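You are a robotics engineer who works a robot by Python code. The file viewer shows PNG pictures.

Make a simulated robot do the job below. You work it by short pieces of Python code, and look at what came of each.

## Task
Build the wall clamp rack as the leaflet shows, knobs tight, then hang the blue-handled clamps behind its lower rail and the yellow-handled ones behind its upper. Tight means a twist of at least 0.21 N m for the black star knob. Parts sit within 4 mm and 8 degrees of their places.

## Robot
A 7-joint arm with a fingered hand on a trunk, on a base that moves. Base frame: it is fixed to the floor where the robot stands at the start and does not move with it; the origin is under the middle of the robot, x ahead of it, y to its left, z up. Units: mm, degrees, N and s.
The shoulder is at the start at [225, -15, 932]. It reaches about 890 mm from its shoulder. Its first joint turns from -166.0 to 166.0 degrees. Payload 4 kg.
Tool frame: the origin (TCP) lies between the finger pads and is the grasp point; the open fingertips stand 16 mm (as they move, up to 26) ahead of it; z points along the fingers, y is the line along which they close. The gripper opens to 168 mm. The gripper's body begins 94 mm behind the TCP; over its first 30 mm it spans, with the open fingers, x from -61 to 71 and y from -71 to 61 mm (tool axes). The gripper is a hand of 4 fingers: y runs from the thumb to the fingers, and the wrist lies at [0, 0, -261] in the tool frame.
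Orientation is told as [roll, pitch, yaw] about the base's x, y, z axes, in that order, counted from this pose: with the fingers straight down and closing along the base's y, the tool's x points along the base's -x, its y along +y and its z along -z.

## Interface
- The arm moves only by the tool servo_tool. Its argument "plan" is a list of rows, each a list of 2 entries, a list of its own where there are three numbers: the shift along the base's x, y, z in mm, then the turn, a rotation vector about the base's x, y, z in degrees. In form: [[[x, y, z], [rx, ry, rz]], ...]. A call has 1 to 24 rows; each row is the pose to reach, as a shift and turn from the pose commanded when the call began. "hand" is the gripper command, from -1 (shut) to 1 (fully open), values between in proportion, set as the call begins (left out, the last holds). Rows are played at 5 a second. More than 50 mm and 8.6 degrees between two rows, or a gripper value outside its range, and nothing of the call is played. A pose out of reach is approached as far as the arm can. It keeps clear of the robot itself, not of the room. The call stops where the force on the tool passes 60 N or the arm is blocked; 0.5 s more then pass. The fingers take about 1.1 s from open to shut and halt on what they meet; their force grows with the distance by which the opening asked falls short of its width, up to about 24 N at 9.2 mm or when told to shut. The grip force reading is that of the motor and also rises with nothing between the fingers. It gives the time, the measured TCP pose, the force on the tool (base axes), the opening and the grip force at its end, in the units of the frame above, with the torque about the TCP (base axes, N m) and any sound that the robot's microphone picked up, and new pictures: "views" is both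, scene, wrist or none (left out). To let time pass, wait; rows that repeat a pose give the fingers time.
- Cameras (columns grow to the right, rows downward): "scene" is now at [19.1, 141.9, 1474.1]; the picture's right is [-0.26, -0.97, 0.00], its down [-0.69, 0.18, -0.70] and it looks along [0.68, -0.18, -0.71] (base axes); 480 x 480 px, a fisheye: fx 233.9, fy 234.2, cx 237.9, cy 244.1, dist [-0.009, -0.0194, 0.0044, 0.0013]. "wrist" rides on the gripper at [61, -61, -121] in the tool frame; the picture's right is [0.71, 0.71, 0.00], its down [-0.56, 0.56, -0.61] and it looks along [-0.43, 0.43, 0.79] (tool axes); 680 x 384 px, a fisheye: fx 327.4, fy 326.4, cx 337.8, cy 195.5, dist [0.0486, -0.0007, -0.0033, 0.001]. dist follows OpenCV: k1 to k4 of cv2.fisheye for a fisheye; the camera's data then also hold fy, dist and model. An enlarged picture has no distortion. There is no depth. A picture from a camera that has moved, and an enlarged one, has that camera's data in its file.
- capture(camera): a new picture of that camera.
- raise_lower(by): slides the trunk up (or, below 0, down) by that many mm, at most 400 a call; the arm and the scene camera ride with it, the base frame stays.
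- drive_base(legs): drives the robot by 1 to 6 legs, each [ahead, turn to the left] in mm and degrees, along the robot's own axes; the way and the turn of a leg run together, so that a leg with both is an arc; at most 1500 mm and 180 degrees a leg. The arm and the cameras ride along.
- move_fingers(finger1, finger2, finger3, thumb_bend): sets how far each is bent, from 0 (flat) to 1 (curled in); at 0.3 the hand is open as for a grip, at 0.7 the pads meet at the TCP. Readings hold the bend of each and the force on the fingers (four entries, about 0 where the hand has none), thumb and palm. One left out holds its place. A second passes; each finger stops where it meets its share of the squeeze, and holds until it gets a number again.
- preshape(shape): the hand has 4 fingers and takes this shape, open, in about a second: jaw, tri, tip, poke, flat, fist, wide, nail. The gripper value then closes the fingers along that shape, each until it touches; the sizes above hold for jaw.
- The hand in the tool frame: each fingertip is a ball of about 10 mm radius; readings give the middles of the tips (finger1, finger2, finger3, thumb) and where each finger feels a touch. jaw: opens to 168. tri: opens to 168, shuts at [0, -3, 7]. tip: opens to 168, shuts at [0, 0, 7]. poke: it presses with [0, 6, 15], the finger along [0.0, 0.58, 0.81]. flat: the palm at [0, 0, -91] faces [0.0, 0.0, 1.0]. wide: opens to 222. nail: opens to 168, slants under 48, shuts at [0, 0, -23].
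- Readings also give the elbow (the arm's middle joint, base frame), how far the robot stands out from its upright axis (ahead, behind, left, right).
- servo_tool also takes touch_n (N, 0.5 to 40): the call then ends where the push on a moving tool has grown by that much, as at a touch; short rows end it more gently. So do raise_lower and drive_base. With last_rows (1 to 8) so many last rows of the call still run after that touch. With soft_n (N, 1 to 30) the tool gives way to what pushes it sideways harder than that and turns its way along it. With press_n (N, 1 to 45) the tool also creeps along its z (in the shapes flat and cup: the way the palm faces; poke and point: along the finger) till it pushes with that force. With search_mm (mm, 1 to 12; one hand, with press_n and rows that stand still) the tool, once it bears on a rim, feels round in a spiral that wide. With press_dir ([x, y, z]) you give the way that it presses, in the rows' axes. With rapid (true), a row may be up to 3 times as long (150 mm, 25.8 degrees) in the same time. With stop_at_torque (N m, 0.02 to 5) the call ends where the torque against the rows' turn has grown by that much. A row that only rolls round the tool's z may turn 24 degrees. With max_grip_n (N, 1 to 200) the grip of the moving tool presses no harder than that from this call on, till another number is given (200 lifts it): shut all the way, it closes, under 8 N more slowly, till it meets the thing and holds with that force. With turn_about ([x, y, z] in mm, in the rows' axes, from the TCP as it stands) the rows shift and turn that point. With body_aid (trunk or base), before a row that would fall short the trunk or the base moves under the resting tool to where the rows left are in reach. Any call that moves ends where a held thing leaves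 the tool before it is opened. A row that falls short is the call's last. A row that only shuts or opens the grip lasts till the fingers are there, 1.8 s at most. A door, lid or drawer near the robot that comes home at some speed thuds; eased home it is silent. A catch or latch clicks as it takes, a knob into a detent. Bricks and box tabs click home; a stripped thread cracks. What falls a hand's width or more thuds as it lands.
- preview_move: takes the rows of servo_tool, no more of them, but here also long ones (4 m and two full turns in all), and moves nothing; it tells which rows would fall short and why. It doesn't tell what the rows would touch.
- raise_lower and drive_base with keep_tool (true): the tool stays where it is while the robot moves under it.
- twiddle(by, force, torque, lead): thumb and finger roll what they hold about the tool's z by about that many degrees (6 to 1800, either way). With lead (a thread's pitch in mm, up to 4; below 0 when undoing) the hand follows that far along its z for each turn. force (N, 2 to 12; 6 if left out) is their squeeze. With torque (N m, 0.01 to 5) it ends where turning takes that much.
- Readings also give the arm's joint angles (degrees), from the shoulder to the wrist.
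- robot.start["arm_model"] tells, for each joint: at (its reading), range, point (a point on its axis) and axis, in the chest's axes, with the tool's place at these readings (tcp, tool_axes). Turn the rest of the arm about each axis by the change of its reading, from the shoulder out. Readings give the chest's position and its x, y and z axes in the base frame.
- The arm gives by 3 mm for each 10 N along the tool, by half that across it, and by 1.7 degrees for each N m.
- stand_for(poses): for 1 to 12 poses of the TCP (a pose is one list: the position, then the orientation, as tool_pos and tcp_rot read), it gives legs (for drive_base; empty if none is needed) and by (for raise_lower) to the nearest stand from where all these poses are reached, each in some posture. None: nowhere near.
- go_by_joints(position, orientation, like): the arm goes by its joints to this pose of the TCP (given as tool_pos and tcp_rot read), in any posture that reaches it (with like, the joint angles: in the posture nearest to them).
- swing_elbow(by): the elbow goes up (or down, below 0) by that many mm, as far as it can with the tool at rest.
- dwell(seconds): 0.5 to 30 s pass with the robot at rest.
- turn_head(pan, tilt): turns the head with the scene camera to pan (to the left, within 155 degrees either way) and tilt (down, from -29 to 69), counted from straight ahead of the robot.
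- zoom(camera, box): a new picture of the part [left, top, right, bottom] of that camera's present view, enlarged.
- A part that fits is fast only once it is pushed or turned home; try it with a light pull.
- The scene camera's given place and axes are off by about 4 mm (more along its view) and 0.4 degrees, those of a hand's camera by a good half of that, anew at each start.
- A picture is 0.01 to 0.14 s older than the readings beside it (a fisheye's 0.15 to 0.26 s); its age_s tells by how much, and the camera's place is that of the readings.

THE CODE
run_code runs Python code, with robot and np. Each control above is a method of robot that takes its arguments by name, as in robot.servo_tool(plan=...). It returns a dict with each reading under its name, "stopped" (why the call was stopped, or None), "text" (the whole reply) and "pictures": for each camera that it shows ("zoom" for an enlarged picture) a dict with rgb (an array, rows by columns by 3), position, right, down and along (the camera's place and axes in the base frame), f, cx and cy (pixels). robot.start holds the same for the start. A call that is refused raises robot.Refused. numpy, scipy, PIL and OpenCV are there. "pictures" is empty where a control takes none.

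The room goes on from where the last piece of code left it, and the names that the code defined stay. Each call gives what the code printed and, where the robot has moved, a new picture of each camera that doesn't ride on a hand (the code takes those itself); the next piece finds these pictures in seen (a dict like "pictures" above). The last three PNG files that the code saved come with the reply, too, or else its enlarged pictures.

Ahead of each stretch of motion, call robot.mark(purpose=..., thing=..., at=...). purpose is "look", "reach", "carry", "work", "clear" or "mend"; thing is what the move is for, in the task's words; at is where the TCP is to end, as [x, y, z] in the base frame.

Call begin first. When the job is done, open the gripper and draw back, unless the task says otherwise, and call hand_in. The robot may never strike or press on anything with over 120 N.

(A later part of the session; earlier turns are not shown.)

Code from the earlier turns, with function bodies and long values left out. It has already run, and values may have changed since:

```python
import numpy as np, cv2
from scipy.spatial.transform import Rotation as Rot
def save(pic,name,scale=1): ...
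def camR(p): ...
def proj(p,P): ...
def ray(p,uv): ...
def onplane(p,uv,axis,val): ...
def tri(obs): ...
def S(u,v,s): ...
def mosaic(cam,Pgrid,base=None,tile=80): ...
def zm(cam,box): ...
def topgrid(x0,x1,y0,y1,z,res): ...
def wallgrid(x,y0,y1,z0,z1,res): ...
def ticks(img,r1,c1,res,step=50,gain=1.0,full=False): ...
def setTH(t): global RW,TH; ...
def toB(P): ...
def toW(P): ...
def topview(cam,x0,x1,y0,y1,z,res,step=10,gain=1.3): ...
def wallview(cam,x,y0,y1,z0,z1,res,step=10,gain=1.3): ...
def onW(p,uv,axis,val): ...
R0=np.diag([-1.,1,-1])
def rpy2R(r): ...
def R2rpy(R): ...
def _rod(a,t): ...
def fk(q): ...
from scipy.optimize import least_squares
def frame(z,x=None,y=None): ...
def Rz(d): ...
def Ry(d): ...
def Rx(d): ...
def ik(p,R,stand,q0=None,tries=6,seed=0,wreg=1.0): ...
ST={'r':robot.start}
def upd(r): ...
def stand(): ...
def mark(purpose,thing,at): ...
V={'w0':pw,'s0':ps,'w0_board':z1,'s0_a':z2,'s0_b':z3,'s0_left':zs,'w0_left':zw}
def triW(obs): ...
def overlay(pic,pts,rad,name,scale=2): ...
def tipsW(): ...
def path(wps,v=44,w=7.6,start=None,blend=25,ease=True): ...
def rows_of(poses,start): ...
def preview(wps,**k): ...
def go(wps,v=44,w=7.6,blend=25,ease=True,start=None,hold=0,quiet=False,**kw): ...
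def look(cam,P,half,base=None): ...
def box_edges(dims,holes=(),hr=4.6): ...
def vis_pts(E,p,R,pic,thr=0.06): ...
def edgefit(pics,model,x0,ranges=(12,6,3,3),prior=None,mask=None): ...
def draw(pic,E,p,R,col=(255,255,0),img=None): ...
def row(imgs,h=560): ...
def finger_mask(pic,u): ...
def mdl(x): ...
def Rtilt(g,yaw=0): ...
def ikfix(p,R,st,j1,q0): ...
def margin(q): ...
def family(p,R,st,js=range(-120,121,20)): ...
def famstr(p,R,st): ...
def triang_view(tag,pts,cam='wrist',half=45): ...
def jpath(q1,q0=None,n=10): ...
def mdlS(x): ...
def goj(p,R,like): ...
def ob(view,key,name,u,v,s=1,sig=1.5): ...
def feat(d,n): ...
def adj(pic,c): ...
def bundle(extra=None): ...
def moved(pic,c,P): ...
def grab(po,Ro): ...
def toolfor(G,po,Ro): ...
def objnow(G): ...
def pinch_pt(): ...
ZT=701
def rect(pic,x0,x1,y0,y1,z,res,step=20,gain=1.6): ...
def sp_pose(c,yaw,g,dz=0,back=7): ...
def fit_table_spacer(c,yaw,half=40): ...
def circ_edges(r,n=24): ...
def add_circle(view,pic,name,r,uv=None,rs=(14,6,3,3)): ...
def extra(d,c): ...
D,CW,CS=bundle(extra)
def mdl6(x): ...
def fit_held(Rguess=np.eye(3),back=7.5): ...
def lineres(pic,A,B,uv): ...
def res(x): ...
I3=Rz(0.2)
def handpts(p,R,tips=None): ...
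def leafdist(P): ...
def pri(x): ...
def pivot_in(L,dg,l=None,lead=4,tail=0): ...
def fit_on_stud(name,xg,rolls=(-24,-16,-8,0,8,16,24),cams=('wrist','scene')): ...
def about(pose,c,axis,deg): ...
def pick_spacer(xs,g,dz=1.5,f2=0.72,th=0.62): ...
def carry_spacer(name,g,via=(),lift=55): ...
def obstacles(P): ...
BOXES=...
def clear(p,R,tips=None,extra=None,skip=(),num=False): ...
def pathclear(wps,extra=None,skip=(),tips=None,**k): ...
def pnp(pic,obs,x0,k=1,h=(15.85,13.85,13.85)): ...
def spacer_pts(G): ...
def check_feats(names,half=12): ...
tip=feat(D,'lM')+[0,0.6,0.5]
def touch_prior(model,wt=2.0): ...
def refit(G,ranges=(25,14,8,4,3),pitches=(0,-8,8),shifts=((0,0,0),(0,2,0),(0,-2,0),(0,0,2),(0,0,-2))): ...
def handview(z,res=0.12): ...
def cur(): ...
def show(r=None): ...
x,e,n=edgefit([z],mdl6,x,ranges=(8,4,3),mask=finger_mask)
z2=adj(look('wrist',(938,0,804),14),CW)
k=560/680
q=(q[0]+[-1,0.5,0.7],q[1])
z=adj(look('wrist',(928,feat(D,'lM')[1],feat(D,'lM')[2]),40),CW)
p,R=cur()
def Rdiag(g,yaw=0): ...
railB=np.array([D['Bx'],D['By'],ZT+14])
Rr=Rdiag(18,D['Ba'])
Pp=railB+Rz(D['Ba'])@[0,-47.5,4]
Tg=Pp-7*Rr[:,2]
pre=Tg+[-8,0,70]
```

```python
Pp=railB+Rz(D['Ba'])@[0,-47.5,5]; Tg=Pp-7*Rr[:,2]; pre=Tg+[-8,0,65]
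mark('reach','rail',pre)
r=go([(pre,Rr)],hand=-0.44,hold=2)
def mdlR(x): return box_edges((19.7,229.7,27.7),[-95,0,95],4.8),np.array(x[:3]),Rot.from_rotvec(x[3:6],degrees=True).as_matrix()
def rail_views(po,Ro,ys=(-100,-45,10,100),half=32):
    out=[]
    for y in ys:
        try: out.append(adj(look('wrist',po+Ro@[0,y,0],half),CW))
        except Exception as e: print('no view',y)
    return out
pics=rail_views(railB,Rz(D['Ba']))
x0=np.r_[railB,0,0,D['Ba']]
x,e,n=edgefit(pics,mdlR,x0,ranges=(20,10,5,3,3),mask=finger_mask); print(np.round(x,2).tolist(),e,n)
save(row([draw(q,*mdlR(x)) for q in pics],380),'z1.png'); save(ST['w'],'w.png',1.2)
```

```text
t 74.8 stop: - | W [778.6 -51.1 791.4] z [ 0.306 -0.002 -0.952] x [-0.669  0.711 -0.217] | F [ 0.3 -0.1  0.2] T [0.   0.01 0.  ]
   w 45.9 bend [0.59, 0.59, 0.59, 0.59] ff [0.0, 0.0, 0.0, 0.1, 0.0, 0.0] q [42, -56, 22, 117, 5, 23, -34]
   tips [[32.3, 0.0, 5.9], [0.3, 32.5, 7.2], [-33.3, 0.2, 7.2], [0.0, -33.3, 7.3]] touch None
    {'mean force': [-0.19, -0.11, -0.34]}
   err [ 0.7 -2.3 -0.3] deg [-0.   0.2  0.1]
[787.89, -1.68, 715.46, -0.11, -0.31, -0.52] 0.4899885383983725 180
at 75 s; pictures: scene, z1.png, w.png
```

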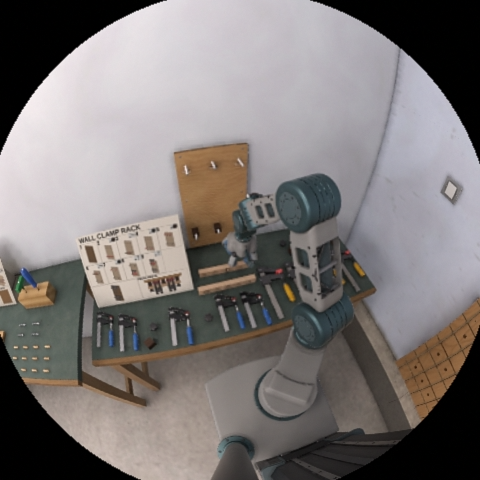

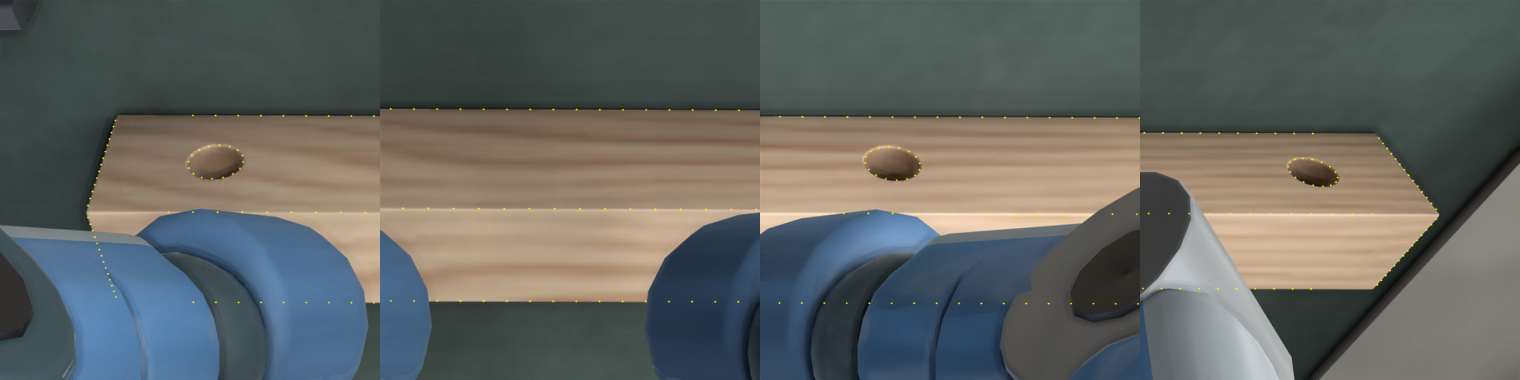

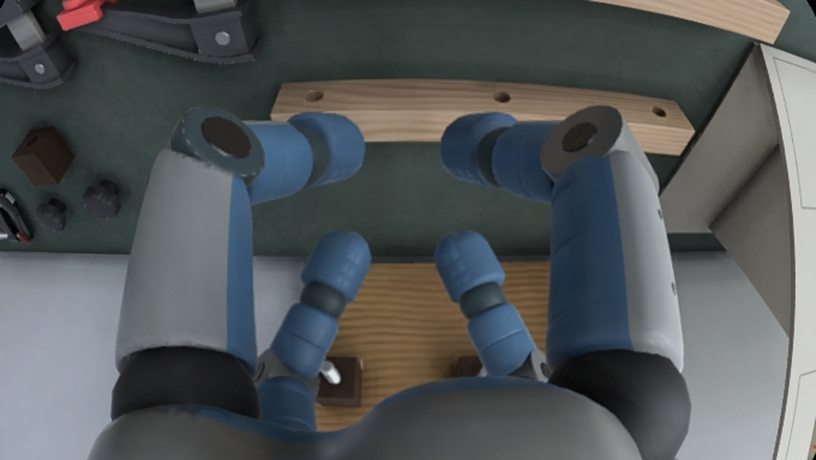

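```python
Rr=Rdiag(18,x[5]); Pp=np.array([x[0],x[1],ZT+14])+Rz(x[5])@[0,-47.5,5.3]; Tg=Pp-7*Rr[:,2]
mark('reach','rail',Tg)
r=go([(Tg,Rr)],v=28,hold=1)
r=upd(robot.servo_tool(plan=[[[0,0,0],[0,0,0]]]*3,hand=-1)); show()
save(ST['w'],'w.png',1.2)
```

```text
t 76.3 stop: - | W [785.3 -47.9 726.3] z [ 0.306 -0.002 -0.952] x [-0.67   0.71  -0.217] | F [-0.3  0.5  0.2] T [ 0.04 -0.01 -0.02]
   w 45.9 bend [0.59, 0.59, 0.59, 0.59] ff [0.0, 0.0, 0.0, 0.1, 0.0, 0.0] q [40, -55, 34, 116, 4, 13, -33]
   tips [[32.3, 0.0, 5.9], [0.3, 32.5, 7.2], [-33.3, 0.2, 7.2], [0.0, -33.3, 7.3]] touch None
   err [-0.   1.2 -0.7] deg [-0.   0.2  0.3]
t 77.6 stop: - | W [785.4 -48.  726.2] z [ 0.306 -0.003 -0.952] x [-0.67   0.71  -0.217] | F [ 0.2  0.1 -0.1] T [-0.04 -0.01  0.01]
   w 32.7 bend [0.64, 0.64, 0.64, 0.63] ff [20.1, 20.8, 22.6, 0.0, 23.6, 0.0] q [40, -55, 34, 116, 4, 13, -33]
   tips [[23.5, 0.0, 5.2], [0.0, 22.8, 4.8], [-24.0, -0.2, 5.6], [-0.3, -21.3, 6.6]] touch [[19.2, 3.6, 6.1], [5.1, 18.8, 3.5], [-19.1, -4.1, 5.4], [-4.1, -17.2, 6.0]]
    {'mean force': [-0.13, 0.07, 0.03]}
at 78 s; pictures: scene, w.png
```

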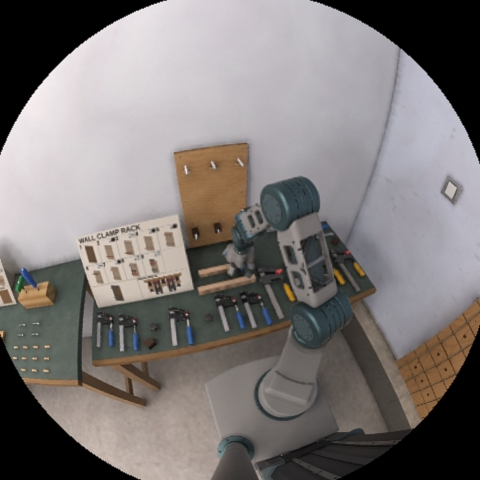

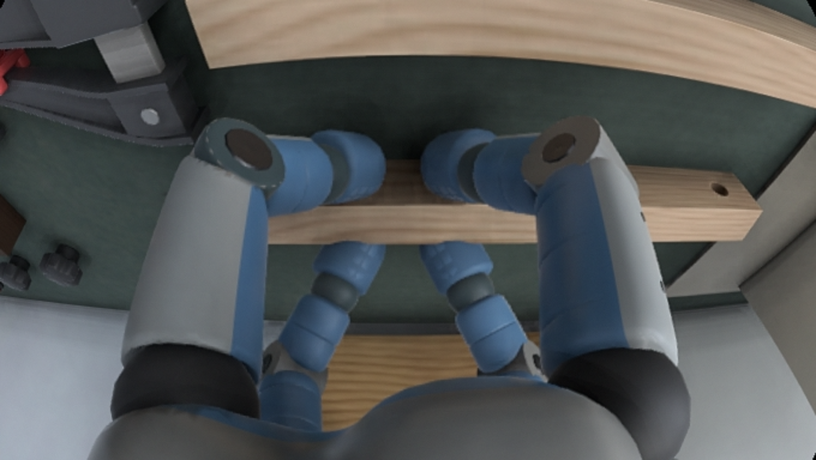

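```python
def rail_pts(G): return np.array([[*(G[0]+G[1]@[0,y,c*5]),10] for y in np.arange(-105,106,15) for c in(-1,1)])
G=grab(np.array([x[0],x[1],ZT+14]),Rz(x[5])); del BOXES['railB']
def rail_goal(row_,xc):
    a,b=feat(D,row_+'L'),feat(D,row_+'R'); return np.array([xc,(a[1]+b[1])/2+0.5,(a[2]+b[2])/2+0.4]),Rz(D['dyaw'])
p,R=cur(); a0=toolfor(G,*rail_goal('l',855))
wps=[(p+[0,0,50],R),(a0[0]+[-25,0,0],a0[1]),a0]; pathclear(wps,extra=rail_pts(G)); preview(wps)
mark('carry','rail',toolfor(G,*rail_goal('l',902))[0])
r=go(wps,v=35,hold=2)
def refit_rail(G,ys=(-108,-47,-10,50,100)):
    po,Ro=objnow(G); pics=rail_views(po,Ro,ys,half=30); x0=np.r_[po,Rot.from_matrix(Ro).as_rotvec(degrees=True)]; best=None
    p,R=cur(); T=[p+R@q for q in ST['r']['touch'] if q is not None]
    def pri(x):
        _,po,Ro=mdlR(x); l=np.array([Ro.T@(q-po) for q in T]); return np.r_[l[:,0].mean()*2,(x-x0)*0.02]
    for dp in (0,4,-4):
        x,e,n=edgefit(pics,mdlR,x0+[0,0,0,0,dp,0],ranges=(25,12,6,3,3),mask=finger_mask,prior=pri)
        if best is None or n>best[2]: best=(x,e,n)
    x=best[0]; _,po,Ro=mdlR(x); print('rail',np.round(x,2).tolist(),'change',np.round(x-x0,2).tolist(),round(best[1],2),best[2]); print('touch',[(Ro.T@(q-po)).round(1).tolist() for q in T])
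    return grab(po,Ro),row([draw(q,*mdlR(x)) for q in pics],320)
G,im=refit_rail(G); save(im,'z1.png'); save(ST['w'],'w.png',1.2)
```

```text
clear: table 8@0.0 lL 13@0.9 lR 13@0.9 railA 20@0.0 lM 24@0.9
5 rows; every row is in reach
fingertips at the last pose, as now bent (base frame): [[836.0, 84.0, 823.0], [867.0, 89.0, 833.0], [872.0, 56.0, 833.0], [842.0, 53.0, 822.0]]
t 79.5 stop: - | W [854.1 -46.7 833.1] z [ 0.307  0.001 -0.952] x [-0.675  0.705 -0.217] | F [-0.3 -0.2  0. ] T [-0.03  0.    0.02]
   w 32.4 bend [0.64, 0.64, 0.64, 0.63] ff [22.0, 23.2, 24.4, 0.0, 25.8, 0.1] q [35, -46, 27, 99, 4, 36, -38]
   tips [[23.5, 0.0, 5.2], [0.0, 22.8, 4.8], [-24.0, -0.2, 5.6], [-0.3, -21.3, 6.6]] touch [[19.1, 3.8, 5.2], [4.2, 19.9, 3.8], [-18.9, -4.3, 4.5], [-3.8, -17.7, 6.1]]
    {'mean force': [0.36, 0.19, -0.81]}
   err [1.  0.2 0.9] deg [ 0.1 -0.1 -0.3]
rail [854.17, -3.54, 825.31, -0.2, -11.24, 0.51] change [-2.08, -3.25, 3.34, -0.27, -11.18, 0.61] 0.27 104
touch [[-9.0, -26.9, 1.2], [12.6, -26.2, 5.1], [11.7, -59.6, 4.2], [-8.1, -58.3, 0.3]]
at 79 s; pictures: scene, z1.png, w.png
```

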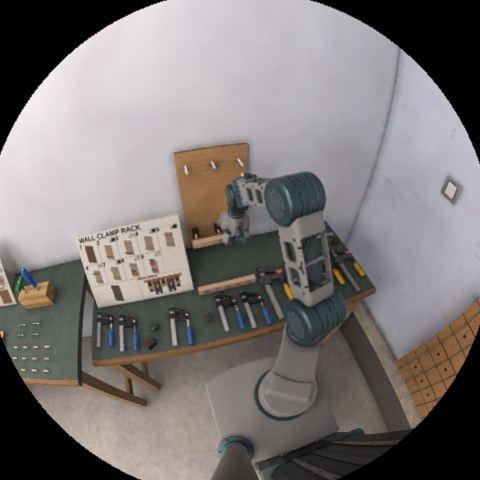

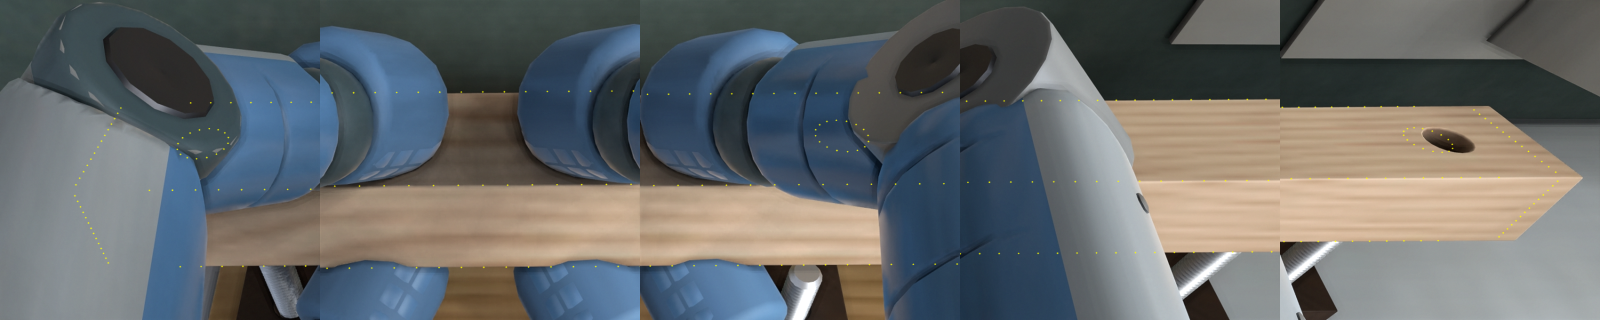

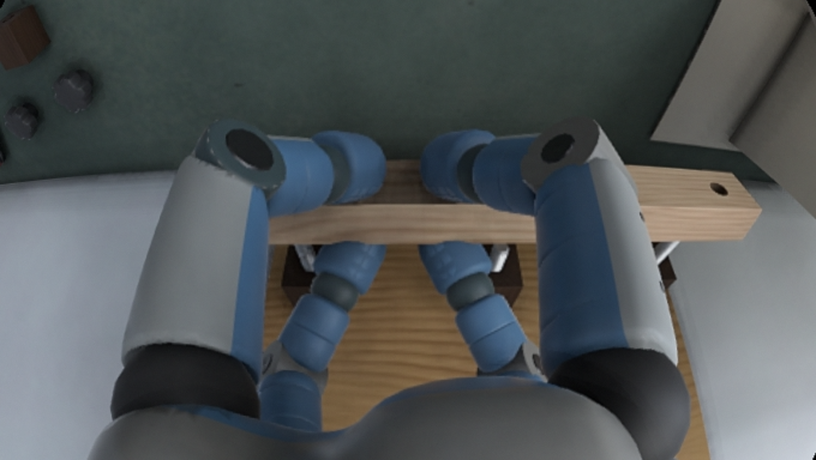

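```python
po,Ro=objnow(G); G0=grab(*(lambda q:(q[0]+q[1]@Gt[0],q[1]@Gt[1]))(cur())) if False else None
old=(np.array([856.25,-0.29,821.97]),I3)
pics=rail_views(*old,(-108,-47,-10,50,100),half=30); k=320/680
p,R=cur(); T=[p+R@q for q in ST['r']['touch'] if q is not None]
def corners(x):
    _,po,Ro=mdlR(x); h=np.array([9.85,114.85,13.85])
    return np.concatenate([proj(pics[4],toB(po+Ro@c))-S(u,v,k) for c,u,v in [(h*[-1,1,-1],210,106),(h*[-1,1,1],302,178),(h*[1,1,1],237,240),(np.array([-9.85,95,0]),168,141)]])
def pri(x,w=1):
    _,po,Ro=mdlR(x); l=np.array([Ro.T@(q-po) for q in T]); return np.r_[l[:,0].mean()*2,(l[0,0]+l[1,0]-l[2,0]-l[3,0])*1,corners(x)*w]
o=least_squares(lambda x:np.r_[pri(x),(x-[854.2,-1,824,-.2,-11,.3])*[.1,.1,.1,3,.1,1]],[854.2,-1,824,-.2,-11,.3]); print(o.x,o.fun)
x,e,n=edgefit(pics,mdlR,o.x,ranges=(10,5,3,3),mask=finger_mask,prior=lambda x:pri(x,0.3)); print(np.round(x,2).tolist(),e,n)
_,po,Ro=mdlR(x); print('touch',[(Ro.T@(q-po)).round(1).tolist() for q in T])
s=adj(look('scene',po,110),CS); im=draw(s,*mdlR(x))
for n_ in ['lL','lM','lR','scBL','scML','scMR']:
    u=proj(s,toB(feat(D,n_))); cv2.circle(im,(int(u[0]),int(u[1])),3,(255,0,0),1)
save(row([draw(q,*mdlR(x)) for q in (pics[1],pics[4])]+[im],520),'z1.png')
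```

```text
[856.2   2.8 824.1   0.1 -10.8   1.3] [-1.4  0.9 -0.9  1.4  3.  -0.9 -2.8 -0.2  0.3 -0.4  0.2  0.4  0.   1.   0.   1. ]
[854.79, 1.03, 824.82, 0.16, -11.31, 0.91] 0.4049328079769571 135
touch [[-9.8, -31.4, 2.0], [11.9, -30.8, 5.9], [10.8, -64.2, 5.2], [-9.1, -62.8, 1.3]]
at 79 s; pictures: z1.png
```

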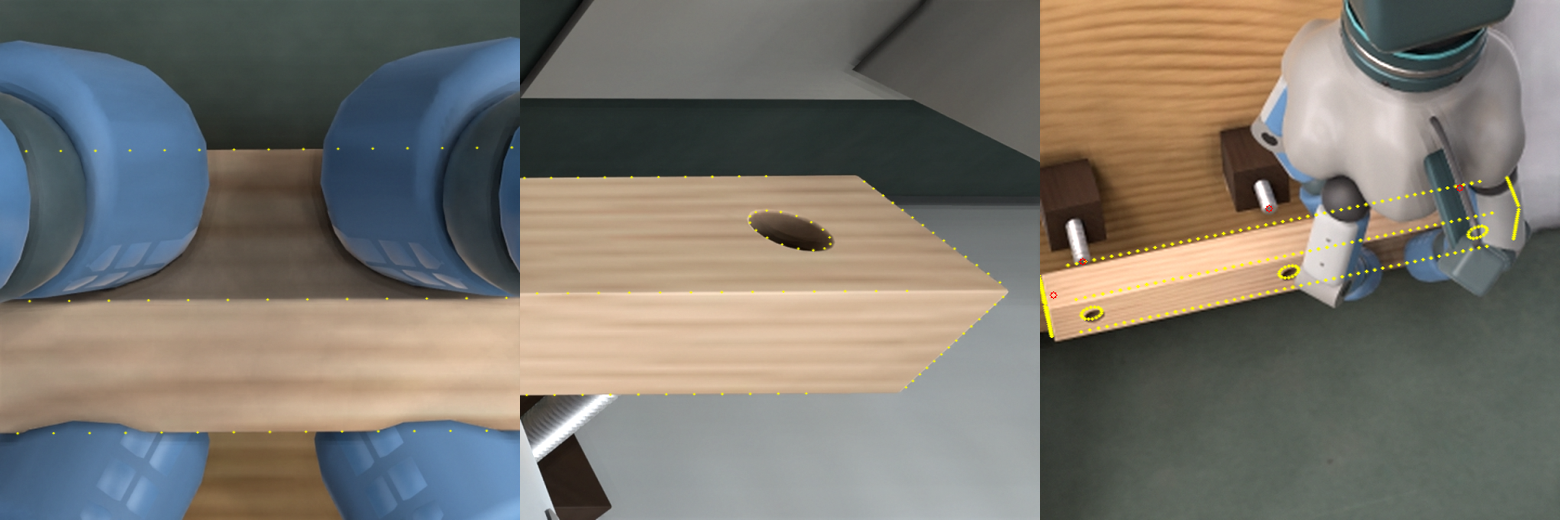

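```python
G=grab(po,Ro)
def armpts():
    st=stand(); p,R,P,A=fk(np.array(ST['r']['joint angles'])); o=np.array([st[0],st[1],st[3]]); Q=Rz(st[2])
    return P@Q.T+o,A@Q.T
P,A=armpts(); s=adj(look('scene',P[5],130),CS); im=cv2.resize(s['rgb'],None,fx=2,fy=2,interpolation=cv2.INTER_CUBIC)
def ring(c,a,r,col):
    u=np.cross(a,[.3,.5,.8]); u/=np.linalg.norm(u); v=np.cross(a,u)
    for t_ in np.linspace(0,6.28,40):
        q=proj(s,toB(c+r*(u*np.cos(t_)+v*np.sin(t_))))*2; cv2.circle(im,(int(q[0]),int(q[1])),1,col,-1)
for d in(-45,45): ring(P[5]+A[5]*d,A[5],45,(255,255,0))
for d in(-45,45): ring(P[4]+A[4]*d,A[4],45,(0,255,0))
for n_ in ['uL','uM','uR']:
    u=proj(s,toB(feat(D,n_)))*2; cv2.circle(im,(int(u[0]),int(u[1])),5,(255,0,0),1)
print(P[4:],A[4:]); save(im,'z1.png')
```

```text
[[ 712.9  -56.2 1125.7]
 [ 773.1  -51.2 1081.2]
 [ 794.7  -51.3 1014.7]] [[-0.6 -0.1 -0.8]
 [-0.1  1.  -0. ]
 [ 0.3 -0.  -1. ]]
at 79 s; pictures: z1.png
```

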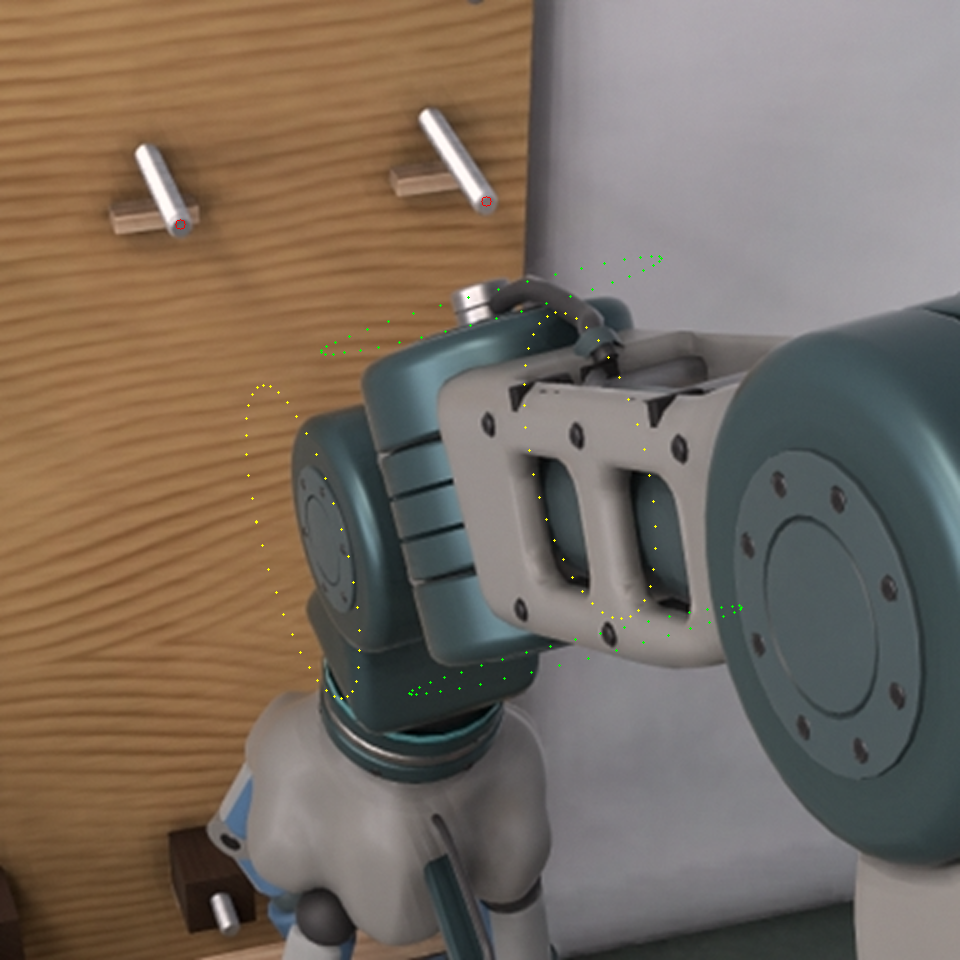

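```python
def mdlR(x): return box_edges((19.9,229.9,27.9),[-95,0,95],4.8),np.array(x[:3]),Rot.from_rotvec(x[3:6],degrees=True).as_matrix()
def refit_rail(G,ys=(-108,-47,-10,50,100),ranges=(14,7,3,3)):
    po,Ro=objnow(G); pics=rail_views(po,Ro,ys,half=30); x0=np.r_[po,Rot.from_matrix(Ro).as_rotvec(degrees=True)]; best=None
    p,R=cur(); T=[p+R@q for q in ST['r']['touch'] if q is not None]
    def pri(x):
        _,po,Ro=mdlR(x); l=np.array([Ro.T@(q-po) for q in T]); return np.r_[l[:,0].mean()*4,(x-x0)*0.02]
    for dy in (0,2,-2,4,-4):
        x,e,n=edgefit(pics,mdlR,x0+[0,dy,0,0,0,0],ranges=ranges,mask=finger_mask,prior=pri)
        if best is None or n>best[2]: best=(x,e,n)
    x=best[0]; _,po,Ro=mdlR(x); print('rail',np.round(x,2).tolist(),'change',np.round(x-x0,2).tolist(),round(best[1],2),best[2]); print('touch',[(Ro.T@(q-po)).round(1).tolist() for q in T])
    return grab(po,Ro),row([draw(q,*mdlR(x)) for q in pics],320)
G,im=refit_rail(G)
po,Ro=rail_goal('l',881-10-5); Ro=Ro@Ry(-2)
a1=toolfor(G,po,Ro); pathclear([a1],extra=rail_pts(G))
r=go([a1],v=10,w=4,hold=2)
G,im=refit_rail(G); save(im,'z1.png')
print('goal',po,D['dyaw'])
w=adj(ST['w'],CW); im=w['rgb'].copy()
for n_ in ['lL','lM','lR','scBL','scBR','scML','scMR']:
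    u=proj(w,toB(feat(D,n_))); cv2.circle(im,(int(u[0]),int(u[1])),3,(255,0,0),1)
save(im,'w.png',1.3)
```

```text
rail [855.82, 2.22, 824.0, 0.22, -11.21, 0.96] change [1.03, 1.19, -0.82, 0.06, 0.09, 0.05] 0.43 140
touch [[-10.6, -32.5, 3.0], [11.0, -31.9, 6.9], [9.8, -65.4, 6.3], [-10.0, -63.9, 2.4]]
clear: lL 2@0.8 lR 3@0.8 uR 13@0.8 lM 13@0.8 spR 13@0.8
t 81.1 stop: - | W [864.1 -49.6 829.8] z [ 0.159 -0.01  -0.987] x [-0.695  0.71  -0.119] | F [-0.5  0.4 -0.2] T [-0.04  0.01 -0.01]
   w 32.2 bend [0.64, 0.64, 0.64, 0.63] ff [22.7, 24.0, 25.9, 0.1, 27.1, 0.0] q [30, -38, 35, 86, 3, 51, -40]
   tips [[23.5, 0.0, 5.2], [0.0, 22.8, 4.8], [-23.2, 0.5, 5.6], [-0.3, -21.3, 6.6]] touch [[19.3, 3.4, 6.7], [4.2, 18.6, 4.8], [-18.4, -4.2, 4.5], [-3.4, -17.8, 5.3]]
    {'mean force': [0.12, -0.02, -0.33]}
   err [-1.  -0.3 -0.8] deg [-0.3 -0.5  0.3]
rail [865.04, -0.65, 819.96, -0.16, -3.11, 0.52] change [0.2, 0.21, -0.09, 0.12, -0.63, 0.02] 0.47 140
touch [[-11.1, -32.9, 1.8], [10.0, -33.1, 5.9], [9.4, -65.2, 6.4], [-10.6, -63.9, 3.5]]
goal [866.   -0.5 821. ] 0.23607590417708832
at 81 s; pictures: scene, z1.png, w.png
```

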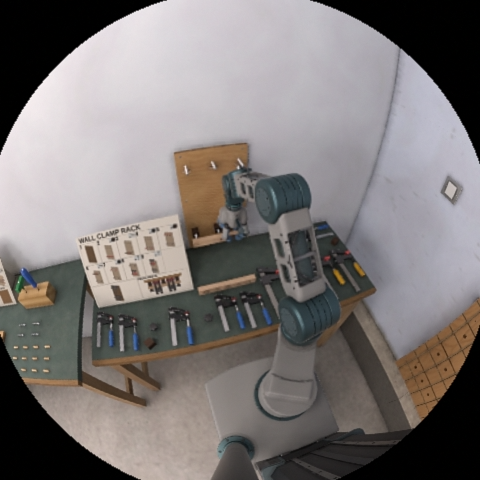

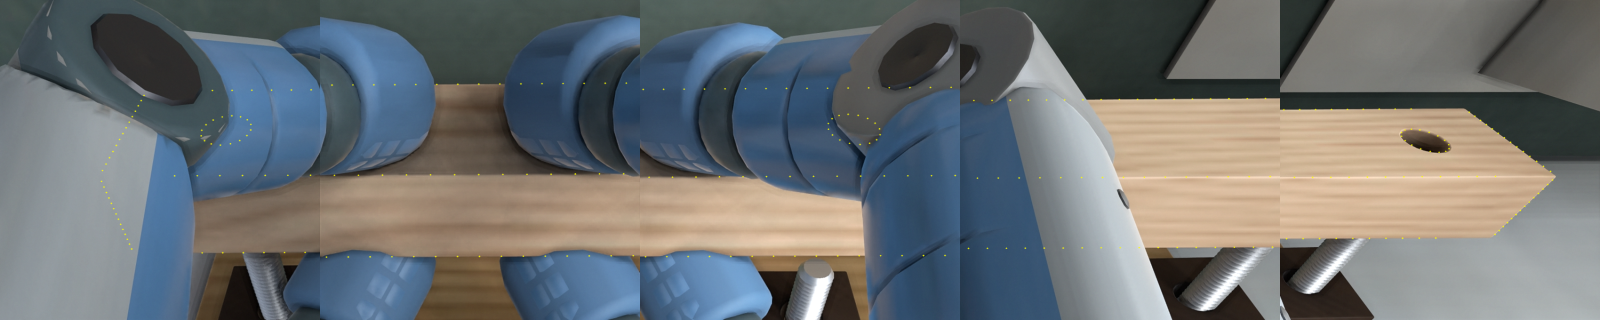

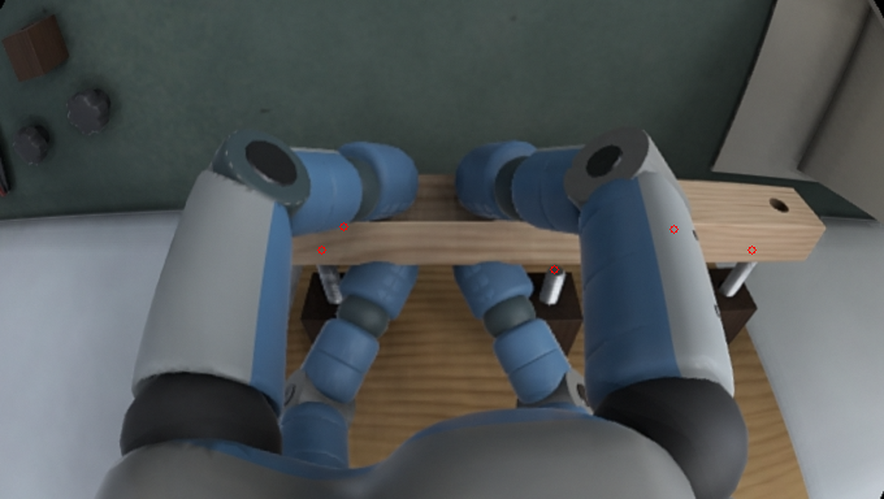

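```python
off,ims=check_feats(['lM'],half=10); save(ims[0],'z1.png',0.6)
def push_rail(G,row_,off,x_end,pitch=-2.5,touch=5.0,v=3):
    po,Ro=rail_goal(row_,881-10-2); po=po+[0,off[0]-0.5,off[1]-0.4]; Ro=Ro@Ry(pitch)
    a1=toolfor(G,po,Ro); a2=toolfor(G,np.r_[x_end,po[1:]]+[0,(x_end-po[0])*np.radians(D['dyaw']),0],Ro)
    pathclear([a1,a2],skip=(row_+'L',row_+'M',row_+'R'))
    r=go([a1,a2],v=v,blend=0,ease=False,touch_n=touch); po,Ro=objnow(G); print(po,Rot.from_matrix(Ro).as_rotvec(degrees=True)); return r
if abs(off).max()<2.5: r=push_rail(G,'l',off[0]*0.7+np.array([.6,.4])*0.3,891)
```

```text
lM off [0.8 0.6] r 2.98 0.15 24
clear: uR -2@0.7 spR -0@0.7 spM 2@0.7 uM 2@0.7 board 6@0.7
t 83.4 stop: - | W [890.1 -48.2 831.4] z [ 0.146 -0.007 -0.989] x [-0.691  0.715 -0.107] | F [-0.2 -0.2  0.2] T [-0.04  0.02  0.  ]
   w 32.2 bend [0.64, 0.64, 0.64, 0.63] ff [23.4, 24.3, 26.1, 0.1, 27.1, 0.0] q [27, -34, 40, 76, 2, 55, -41]
   tips [[23.5, 0.0, 5.2], [0.0, 22.8, 4.8], [-23.2, 0.5, 5.6], [-0.3, -21.3, 6.6]] touch [[19.5, 3.3, 5.7], [3.6, 19.4, 4.7], [-18.6, -3.8, 5.0], [-3.8, -18.5, 5.7]]
   err [0.2 1.  0.6] deg [ 0.1  0.1 -0.1]
[891.2   0.8 821.8] [ 0.1 -2.4  0.1]
at 83 s; pictures: scene, z1.png
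```

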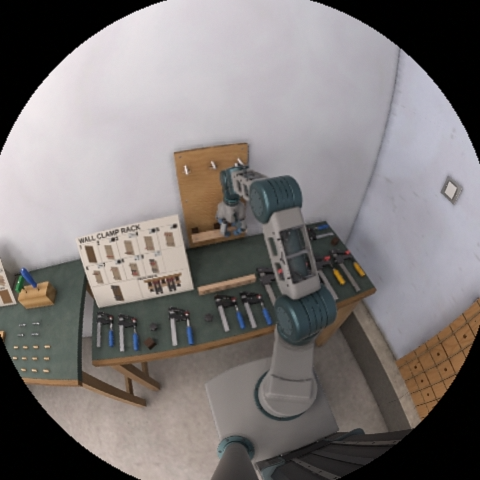

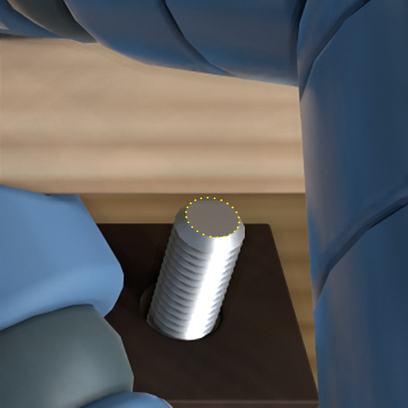

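```python
def seat_rail(G,row_):
    po,Ro=objnow(G); p,R=cur(); c=p+R@[0,0,6]; zc=rail_goal(row_,0)[0][2]
    yb=rail_goal(row_,0)[0][1]-47.5
    Rn=Rdiag(23,D['dyaw']); q1=(np.array([po[0]+1,yb,zc+7])-Rn@[0,0,7],Rn); q2=(q1[0]+[902+9-po[0],0,0],Rn)
    tips=[[27.5,0,7],[0,27.5,7],[-27.5,0,7],[0,-27.5,7]]; pathclear([q1,(q1[0]+[902-po[0],0,0],Rn)],tips=tips)
    mark('work','rail',q1[0]+[902-po[0],0,0])
    upd(robot.servo_tool(plan=[[[0,0,0],[0,0,0]]],hand=-0.583))
    r=go([q1],w=5)
    r=go([q2],start=q1,v=3,ease=False,touch_n=8.0); return r
r=seat_rail(G,'l')
pics=rail_views(*rail_goal('l',902),(-47,-10,100),half=34); x0=np.r_[rail_goal('l',902)[0],0,0,0.2]
x,e,n=edgefit(pics,mdlR,x0,ranges=(20,10,5,3),mask=finger_mask,prior=lambda y:(y-x0)*[.01,2,2,2,.1,.1]); print(np.round(x,1),e,n)
save(row([draw(q,*mdlR(x)) for q in pics]+[look('scene',(900,0,821),130)['rgb']],400),'z1.png')
```

```text
clear: spM -2@0.0 spR -1@0.0 uR 2@0.0 board 6@0.0 uM 6@0.0
t 85.4 stop: - | W [889.4 -47.5 832.3] z [ 0.383  0.004 -0.924] x [-0.657  0.704 -0.27 ] | F [-1.6  1.5 -4.9] T [ 0.04  0.13 -0.04]
   w 35.9 bend [0.63, 0.62, 0.62, 0.62] ff [2.7, 3.2, 3.2, 0.1, 5.3, 0.0] q [37, -47, 32, 94, 4, 32, -39]
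   tips [[24.6, 0.5, 4.5], [0.6, 27.2, 5.3], [-27.4, 0.0, 5.5], [-0.1, -25.4, 5.1]] touch [[20.2, 4.8, 7.8], [5.0, 21.4, 4.0], [-21.9, -4.4, 4.2], [-4.6, -19.4, 8.4]]
   err [-0.1  0.6 -2.2] deg [0.1 0.5 0.1]
t 87.0 stop: stopped in row 6: the force on the tool changed by as much as was aske | W [898.  -48.6 832.7] z [ 0.38   0.003 -0.925] x [-0.656  0.706 -0.267] | F [-2.1  1.3 -1.5] T [ 0.06  0.18 -0.18]
   w 35.5 bend [0.63, 0.63, 0.63, 0.62] ff [5.5, 7.1, 5.7, 0.1, 10.3, 0.1] q [36, -46, 33, 91, 4, 33, -39]
   tips [[24.8, -0.1, 6.3], [0.4, 25.2, 6.5], [-26.2, 0.4, 6.1], [-0.1, -25.4, 5.1]] touch [[20.2, 4.4, 8.6], [5.4, 21.3, 4.7], [-20.7, -4.7, 3.3], [-5.0, -20.3, 8.2]]
   err [-11.3  -0.6  -1.8] deg [ 0.1  0.7 -0.1]
[901.1  -0.9 820.9   0.1   3.7   0.5] 0.3913845748116418 67
at 87 s; pictures: scene, z1.png
```

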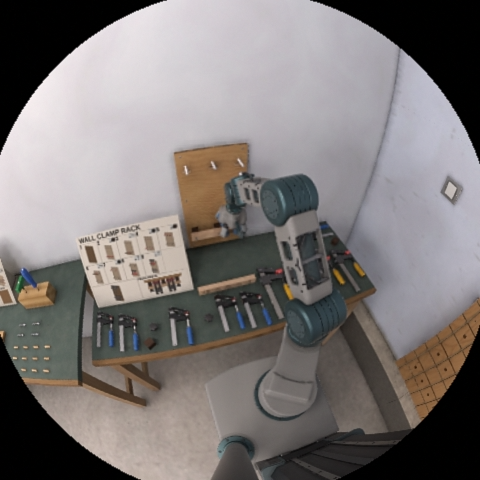

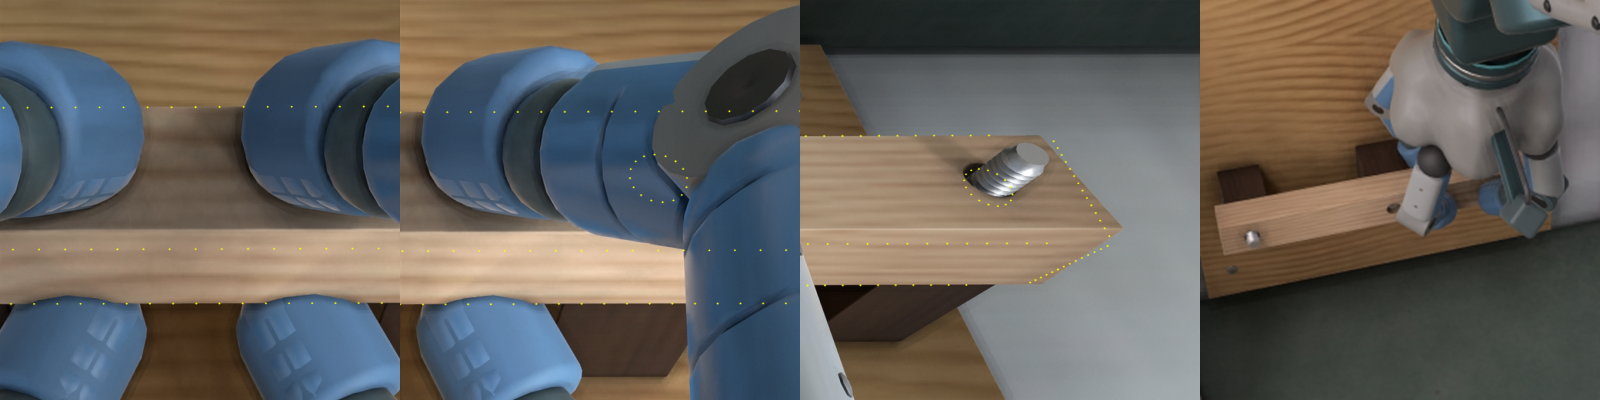

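```python
p,R=cur()
r=upd(robot.servo_tool(plan=[[[0,0,0.5],[0,0,0]],[[0,0,1],[0,0,0]]],hand=-0.49)); show()
p,R=cur(); r=go([(p+[10,0,0],R)],v=2,ease=False,touch_n=7.0)
pics=rail_views(*rail_goal('l',902),(-47,-10,100),half=34); best=None
for dp in (-5,0):
  for dx in (-3,0):
    x0=np.r_[rail_goal('l',902+dx)[0],0,dp,0.2]
    x,e,n=edgefit(pics,mdlR,x0,ranges=(25,12,6,3),mask=finger_mask,prior=lambda y:(y-x0)*[.01,1,1,2,.1,.1])
    if best is None or n>best[2]: best=(x,e,n)
print(best); x=best[0]
save(row([draw(q,*mdlR(x)) for q in pics],400),'z1.png')
```

```text
t 88.1 stop: - | W [899.  -48.8 833.6] z [ 0.386  0.005 -0.923] x [-0.655  0.706 -0.27 ] | F [-0.6 -0.  -1.9] T [ 0.03  0.05 -0.06]
   w 44.0 bend [0.62, 0.63, 0.62, 0.61] ff [1.6, 1.8, 1.4, 0.0, 2.9, 0.1] q [36, -46, 33, 91, 4, 33, -39]
   tips [[26.9, -0.9, 3.4], [0.0, 26.3, 3.9], [-27.0, 0.3, 4.1], [0.0, -27.5, 4.7]] touch [[20.9, 5.9, 6.1], [6.9, 21.1, 4.1], [-21.1, -5.6, 3.7], [-5.5, -21.1, 8.2]]
t 89.5 stop: stopped in row 5: the force on the tool changed by as much as was aske | W [900.9 -49.9 835.4] z [ 0.384  0.003 -0.923] x [-0.654  0.707 -0.27 ] | F [-4.6  1.   0.5] T [-0.03  0.05 -0.04]
   w 42.0 bend [0.61, 0.62, 0.62, 0.61] ff [0.5, 0.1, 0.2, 0.1, 3.4, 0.1] q [35, -45, 33, 91, 4, 34, -39]
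   tips [[27.8, -0.3, 5.0], [-0.1, 27.7, 4.5], [-27.5, -0.2, 5.2], [0.3, -28.5, 6.7]] touch [[23.3, 5.7, 7.4], None, None, [-4.5, -23.1, 8.4]]
   err [-8.  -1.1  1.8] deg [-0.1  0.1 -0.1]
(array([902.6,  -1.3, 820.1,  -0.4,  -0.5,   0. ]), 0.2950808399380487, 126)
at 90 s; pictures: scene, z1.png
```

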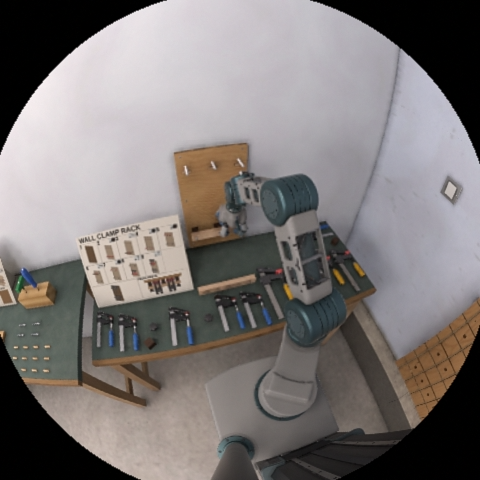

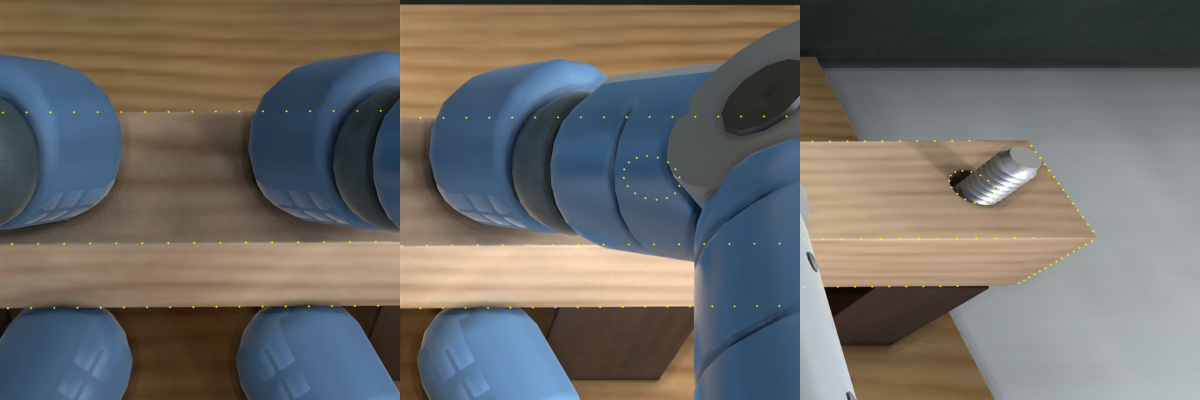

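```python
p,R=cur(); BOXES['railL']=((892,-116,806),(913,114,835)); BOXES['spL']=((911,80,806),(945,108,835))
mark('clear','rail',p+[-40,0,60])
r=go([(p+[-1.5,0,24],R),(p+[-50,0,60],R)],v=25,blend=10)
def Rh(roll,yaw=0,pitch=0): return Rz(yaw)@Ry(pitch)@Rx(roll)@frame((1,0,0),y=(0,0,1))   # roll 0: thumb below, camera lower left
T={'K2':((592,120,722),R0),'K1':((598,328,722),R0),'lR':((868,-96,821),Rh(85)),'lL':((868,95,821),Rh(-90,10)),'lRpoke':((868,-96,821),Rh(-90,0,36)),'S1':((528,357,722),Rtilt(35,-52))}
for st in [(180,-14,0,1012),(70,-14,0,1012),(70,-14,0,880),(0,-14,0,880)]:
    print(st)
    for n,(p_,R_) in T.items():
        f=family(p_,R_,st,range(-60,81,20)); print('%-7s'%n,' '.join('%4s'%('-' if q is None else int(margin(q))) for q in f), None if f[5] is None else f[5].round(0))
```

```text
t 91.0 stop: - | W [851.6 -47.1 893.3] z [ 0.386  0.004 -0.923] x [-0.657  0.704 -0.271] | F [-0.7  0.3 -0.3] T [ 0.01  0.03 -0.03]
   w 42.9 bend [0.6, 0.6, 0.6, 0.6] ff [0.0, 0.0, 0.0, 0.1, 0.0, 0.1] q [38, -50, 19, 100, 5, 38, -38]
   tips [[30.3, 0.9, 6.1], [-0.9, 29.7, 7.3], [-29.9, 0.6, 5.8], [0.0, -30.9, 7.0]] touch None
   err [ 0.7  2.8 -2.1] deg [-0.  -0.1  0.2]
(180, -14, 0, 1012)
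K2        10    0   -2    1   11   25   29   12 [ 40. -87.  31. 122.  -0.  28. -43.]
K1        27   25   30   42   51   32    -    - [  40. -103.   60.   63.   -0.   57.  -27.]
lR         5   -6  -19  -37  -67  -57   23   15 [  40.  -57.   90.  113.  141.  -62. -131.]
lL        -9  -30   10   10  -31  -10    9   12 [ 40. -89.  79. 105.  94. -50.   5.]
lRpoke    35   30   17    9    9   15   28   40 [ 40. -46.  28. 131.   6. -32. -83.]
S1        37   45   41    -    -    -    -    - None
(70, -14, 0, 1012)
K2        38   27   21   24   33   48   38   20 [ 40. -76.  42.  98.  -0.  39. -54.]
K1        55   49   51   63   57    -    -    - None
lR        32   20    9    0    5   34   46   39 [ 40. -53.  70.  98.  50. -72. 133.]
lL        29   16    4   32   18   32   38   24 [ 40. -74.  74.  85.  51. -58. -43.]
lRpoke    44   59   44   36   36   45   60   44 [ 40. -44.  42. 102.   4. -18. -86.]
S1        40   39   31    -    -    -    -    - None
(70, -14, 0, 880)
K2        42   30   25   27   37   52   38   20 [ 40. -76.  26.  95.  -0.  59. -54.]
K1        53   52   54   50   40    -    -    - None
lR        36   29   23   26   25   32   46   41 [ 40. -48.  39. 115.  17. -63. 100.]
lL        39   34   27   24   32   45   42   24 [ 40. -72.  47. 101.  38. -52. -58.]
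lRpoke    44   60   47   39   39   48   63   44 [ 40. -44.  25.  99.   3.   2. -88.]
S1        25   19    -    -    -    -    -    - None
(0, -14, 0, 880)
K2        51   50   43   45   54   47   34    - [ 40. -71.  39.  74.   0.  67. -59.]
K1        43   47   46   40    -    -    -    - None
lR        44   44   43   44   43   52   61   44 [ 40. -45.  48.  95.   8. -53.  91.]
lL        52   51   45   43   50   62   48    - [ 40. -65.  55.  81.  22. -44. -74.]
lRpoke     -   53   67   60   61   72   48    - [ 40. -43.  40.  75.   3.  12. -89.]
S1        18   10    -    -    -    -    -    - None
at 91 s; pictures: scene
```

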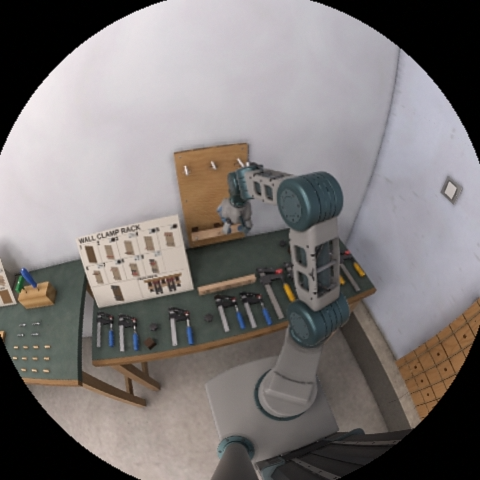

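```python
mark('reach','black star knob',(592,120,790))
r=upd(robot.drive_base(legs=[[-130,0]])); show()
r=upd(robot.raise_lower(by=-110)); show(); print(stand())
Rk=Rz(-45)@R0; pre=np.array([590,118,785.])
wps=[((670,30,800),Rdiag(10)),(pre,Rk)]
pathclear(wps); pr=preview(wps+[(pre-[0,0,62],Rk)])
if 'every row' in pr['text']:
    r=go(wps,hold=2,hand=-0.44)
    save(row([adj(look('wrist',(592,120,715),35),CW)['rgb'],ST['w']['rgb']],450),'z1.png')
```

```text
t 92.5 stop: - | W [720.8 -46.7 894.4] z [ 0.387  0.004 -0.922] x [-0.655  0.706 -0.271] | F [ 0.2 -0.4 -0.3] T [-0.02 -0.01 -0.01]
   w 42.9 bend [0.6, 0.6, 0.6, 0.6] ff [0.1, 0.0, 0.0, 0.1, 0.1, 0.1] q [38, -50, 19, 100, 5, 39, -38]
   tips [[30.8, 0.1, 5.9], [-0.9, 29.7, 7.3], [-29.9, 0.6, 5.8], [0.0, -30.9, 7.0]] touch None
t 94.4 stop: - | W [722.7 -45.7 784.6] z [ 0.386  0.005 -0.922] x [-0.657  0.703 -0.271] | F [-0.5  0.4  0.2] T [-0.   -0.02 -0.01]
   w 42.9 bend [0.6, 0.6, 0.6, 0.6] ff [0.1, 0.0, 0.0, 0.0, 0.0, 0.0] q [38, -50, 19, 100, 5, 39, -38]
   tips [[30.8, 0.1, 5.9], [-0.9, 29.7, 7.3], [-29.9, 0.6, 5.8], [0.0, -30.9, 7.0]] touch None
(np.float64(50.48894808183175), np.float64(-10.842330081218625), -0.9000000000000004, np.float64(896.5))
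clear: railA 32@0.0 table 60@0.0 leaf 101@0.5 lR 120@0.0 lM 133@0.0
8 rows; every row is in reach
fingertips at the last pose, as now bent (base frame): [[543.0, 215.0, 718.0], [586.0, 220.0, 717.0], [592.0, 178.0, 718.0], [549.0, 171.0, 717.0]]
t 96.3 stop: - | W [588.7 117.3 785.6] z [ 0.001 -0.002 -1.   ] x [-0.706  0.708 -0.002] | F [ 0.4  0.1 -0.4] T [-0.02  0.01 -0.01]
   w 47.3 bend [0.59, 0.59, 0.59, 0.59] ff [0.0, 0.1, 0.1, 0.1, 0.0, 0.0] q [22, -53, 16, 100, 0, 64, -15]
   tips [[31.7, 0.6, 5.9], [0.1, 32.6, 6.6], [-33.5, 0.4, 5.8], [-0.3, -32.8, 7.1]] touch None
    {'mean force': [-0.39, 0.27, 0.06]}
   err [-1.3 -0.7  0.6] deg [-0.1 -0.1 -0.1]
at 96 s; pictures: scene, z1.png
```

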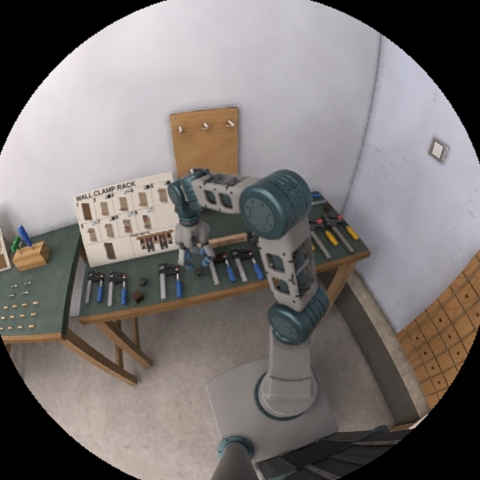

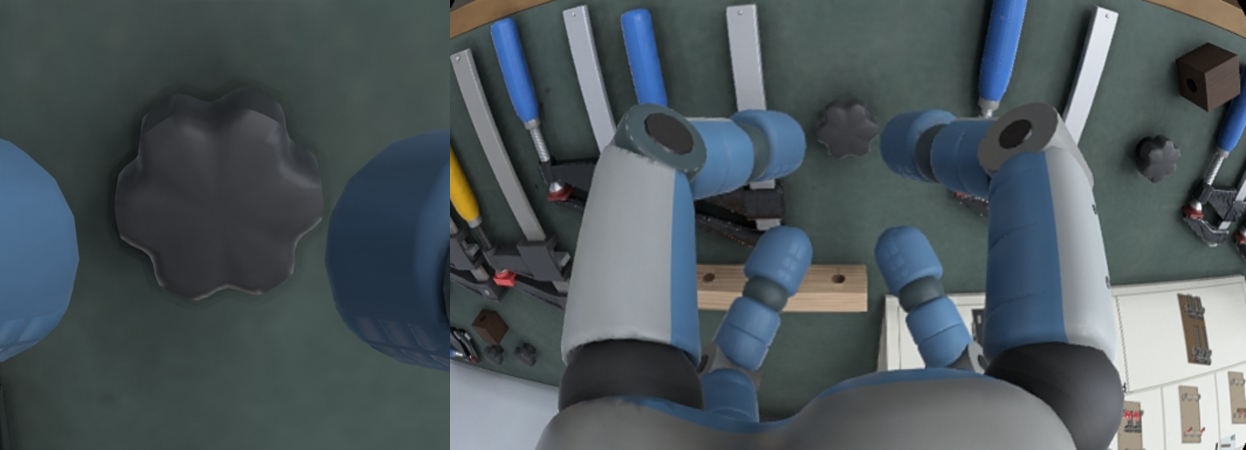

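```python
zk=adj(look('wrist',(592,120,715),35),CW); V['w11_K2']=zk
a=rect(zk,565,620,92,147,ZT+21.5,0.08,10,gain=2.0)
b=rect(adj(V['w10_K3'],CW),815,870,-308,-253,ZT+21.5,0.08,10,gain=2.0)
save(np.hstack([a,b]),'z1.png')
V['w11_S1']=look('wrist',(533,354,715),40); V['w11_K1']=look('wrist',(598,328,715),35)
```

```text
at 96 s; pictures: z1.png
```

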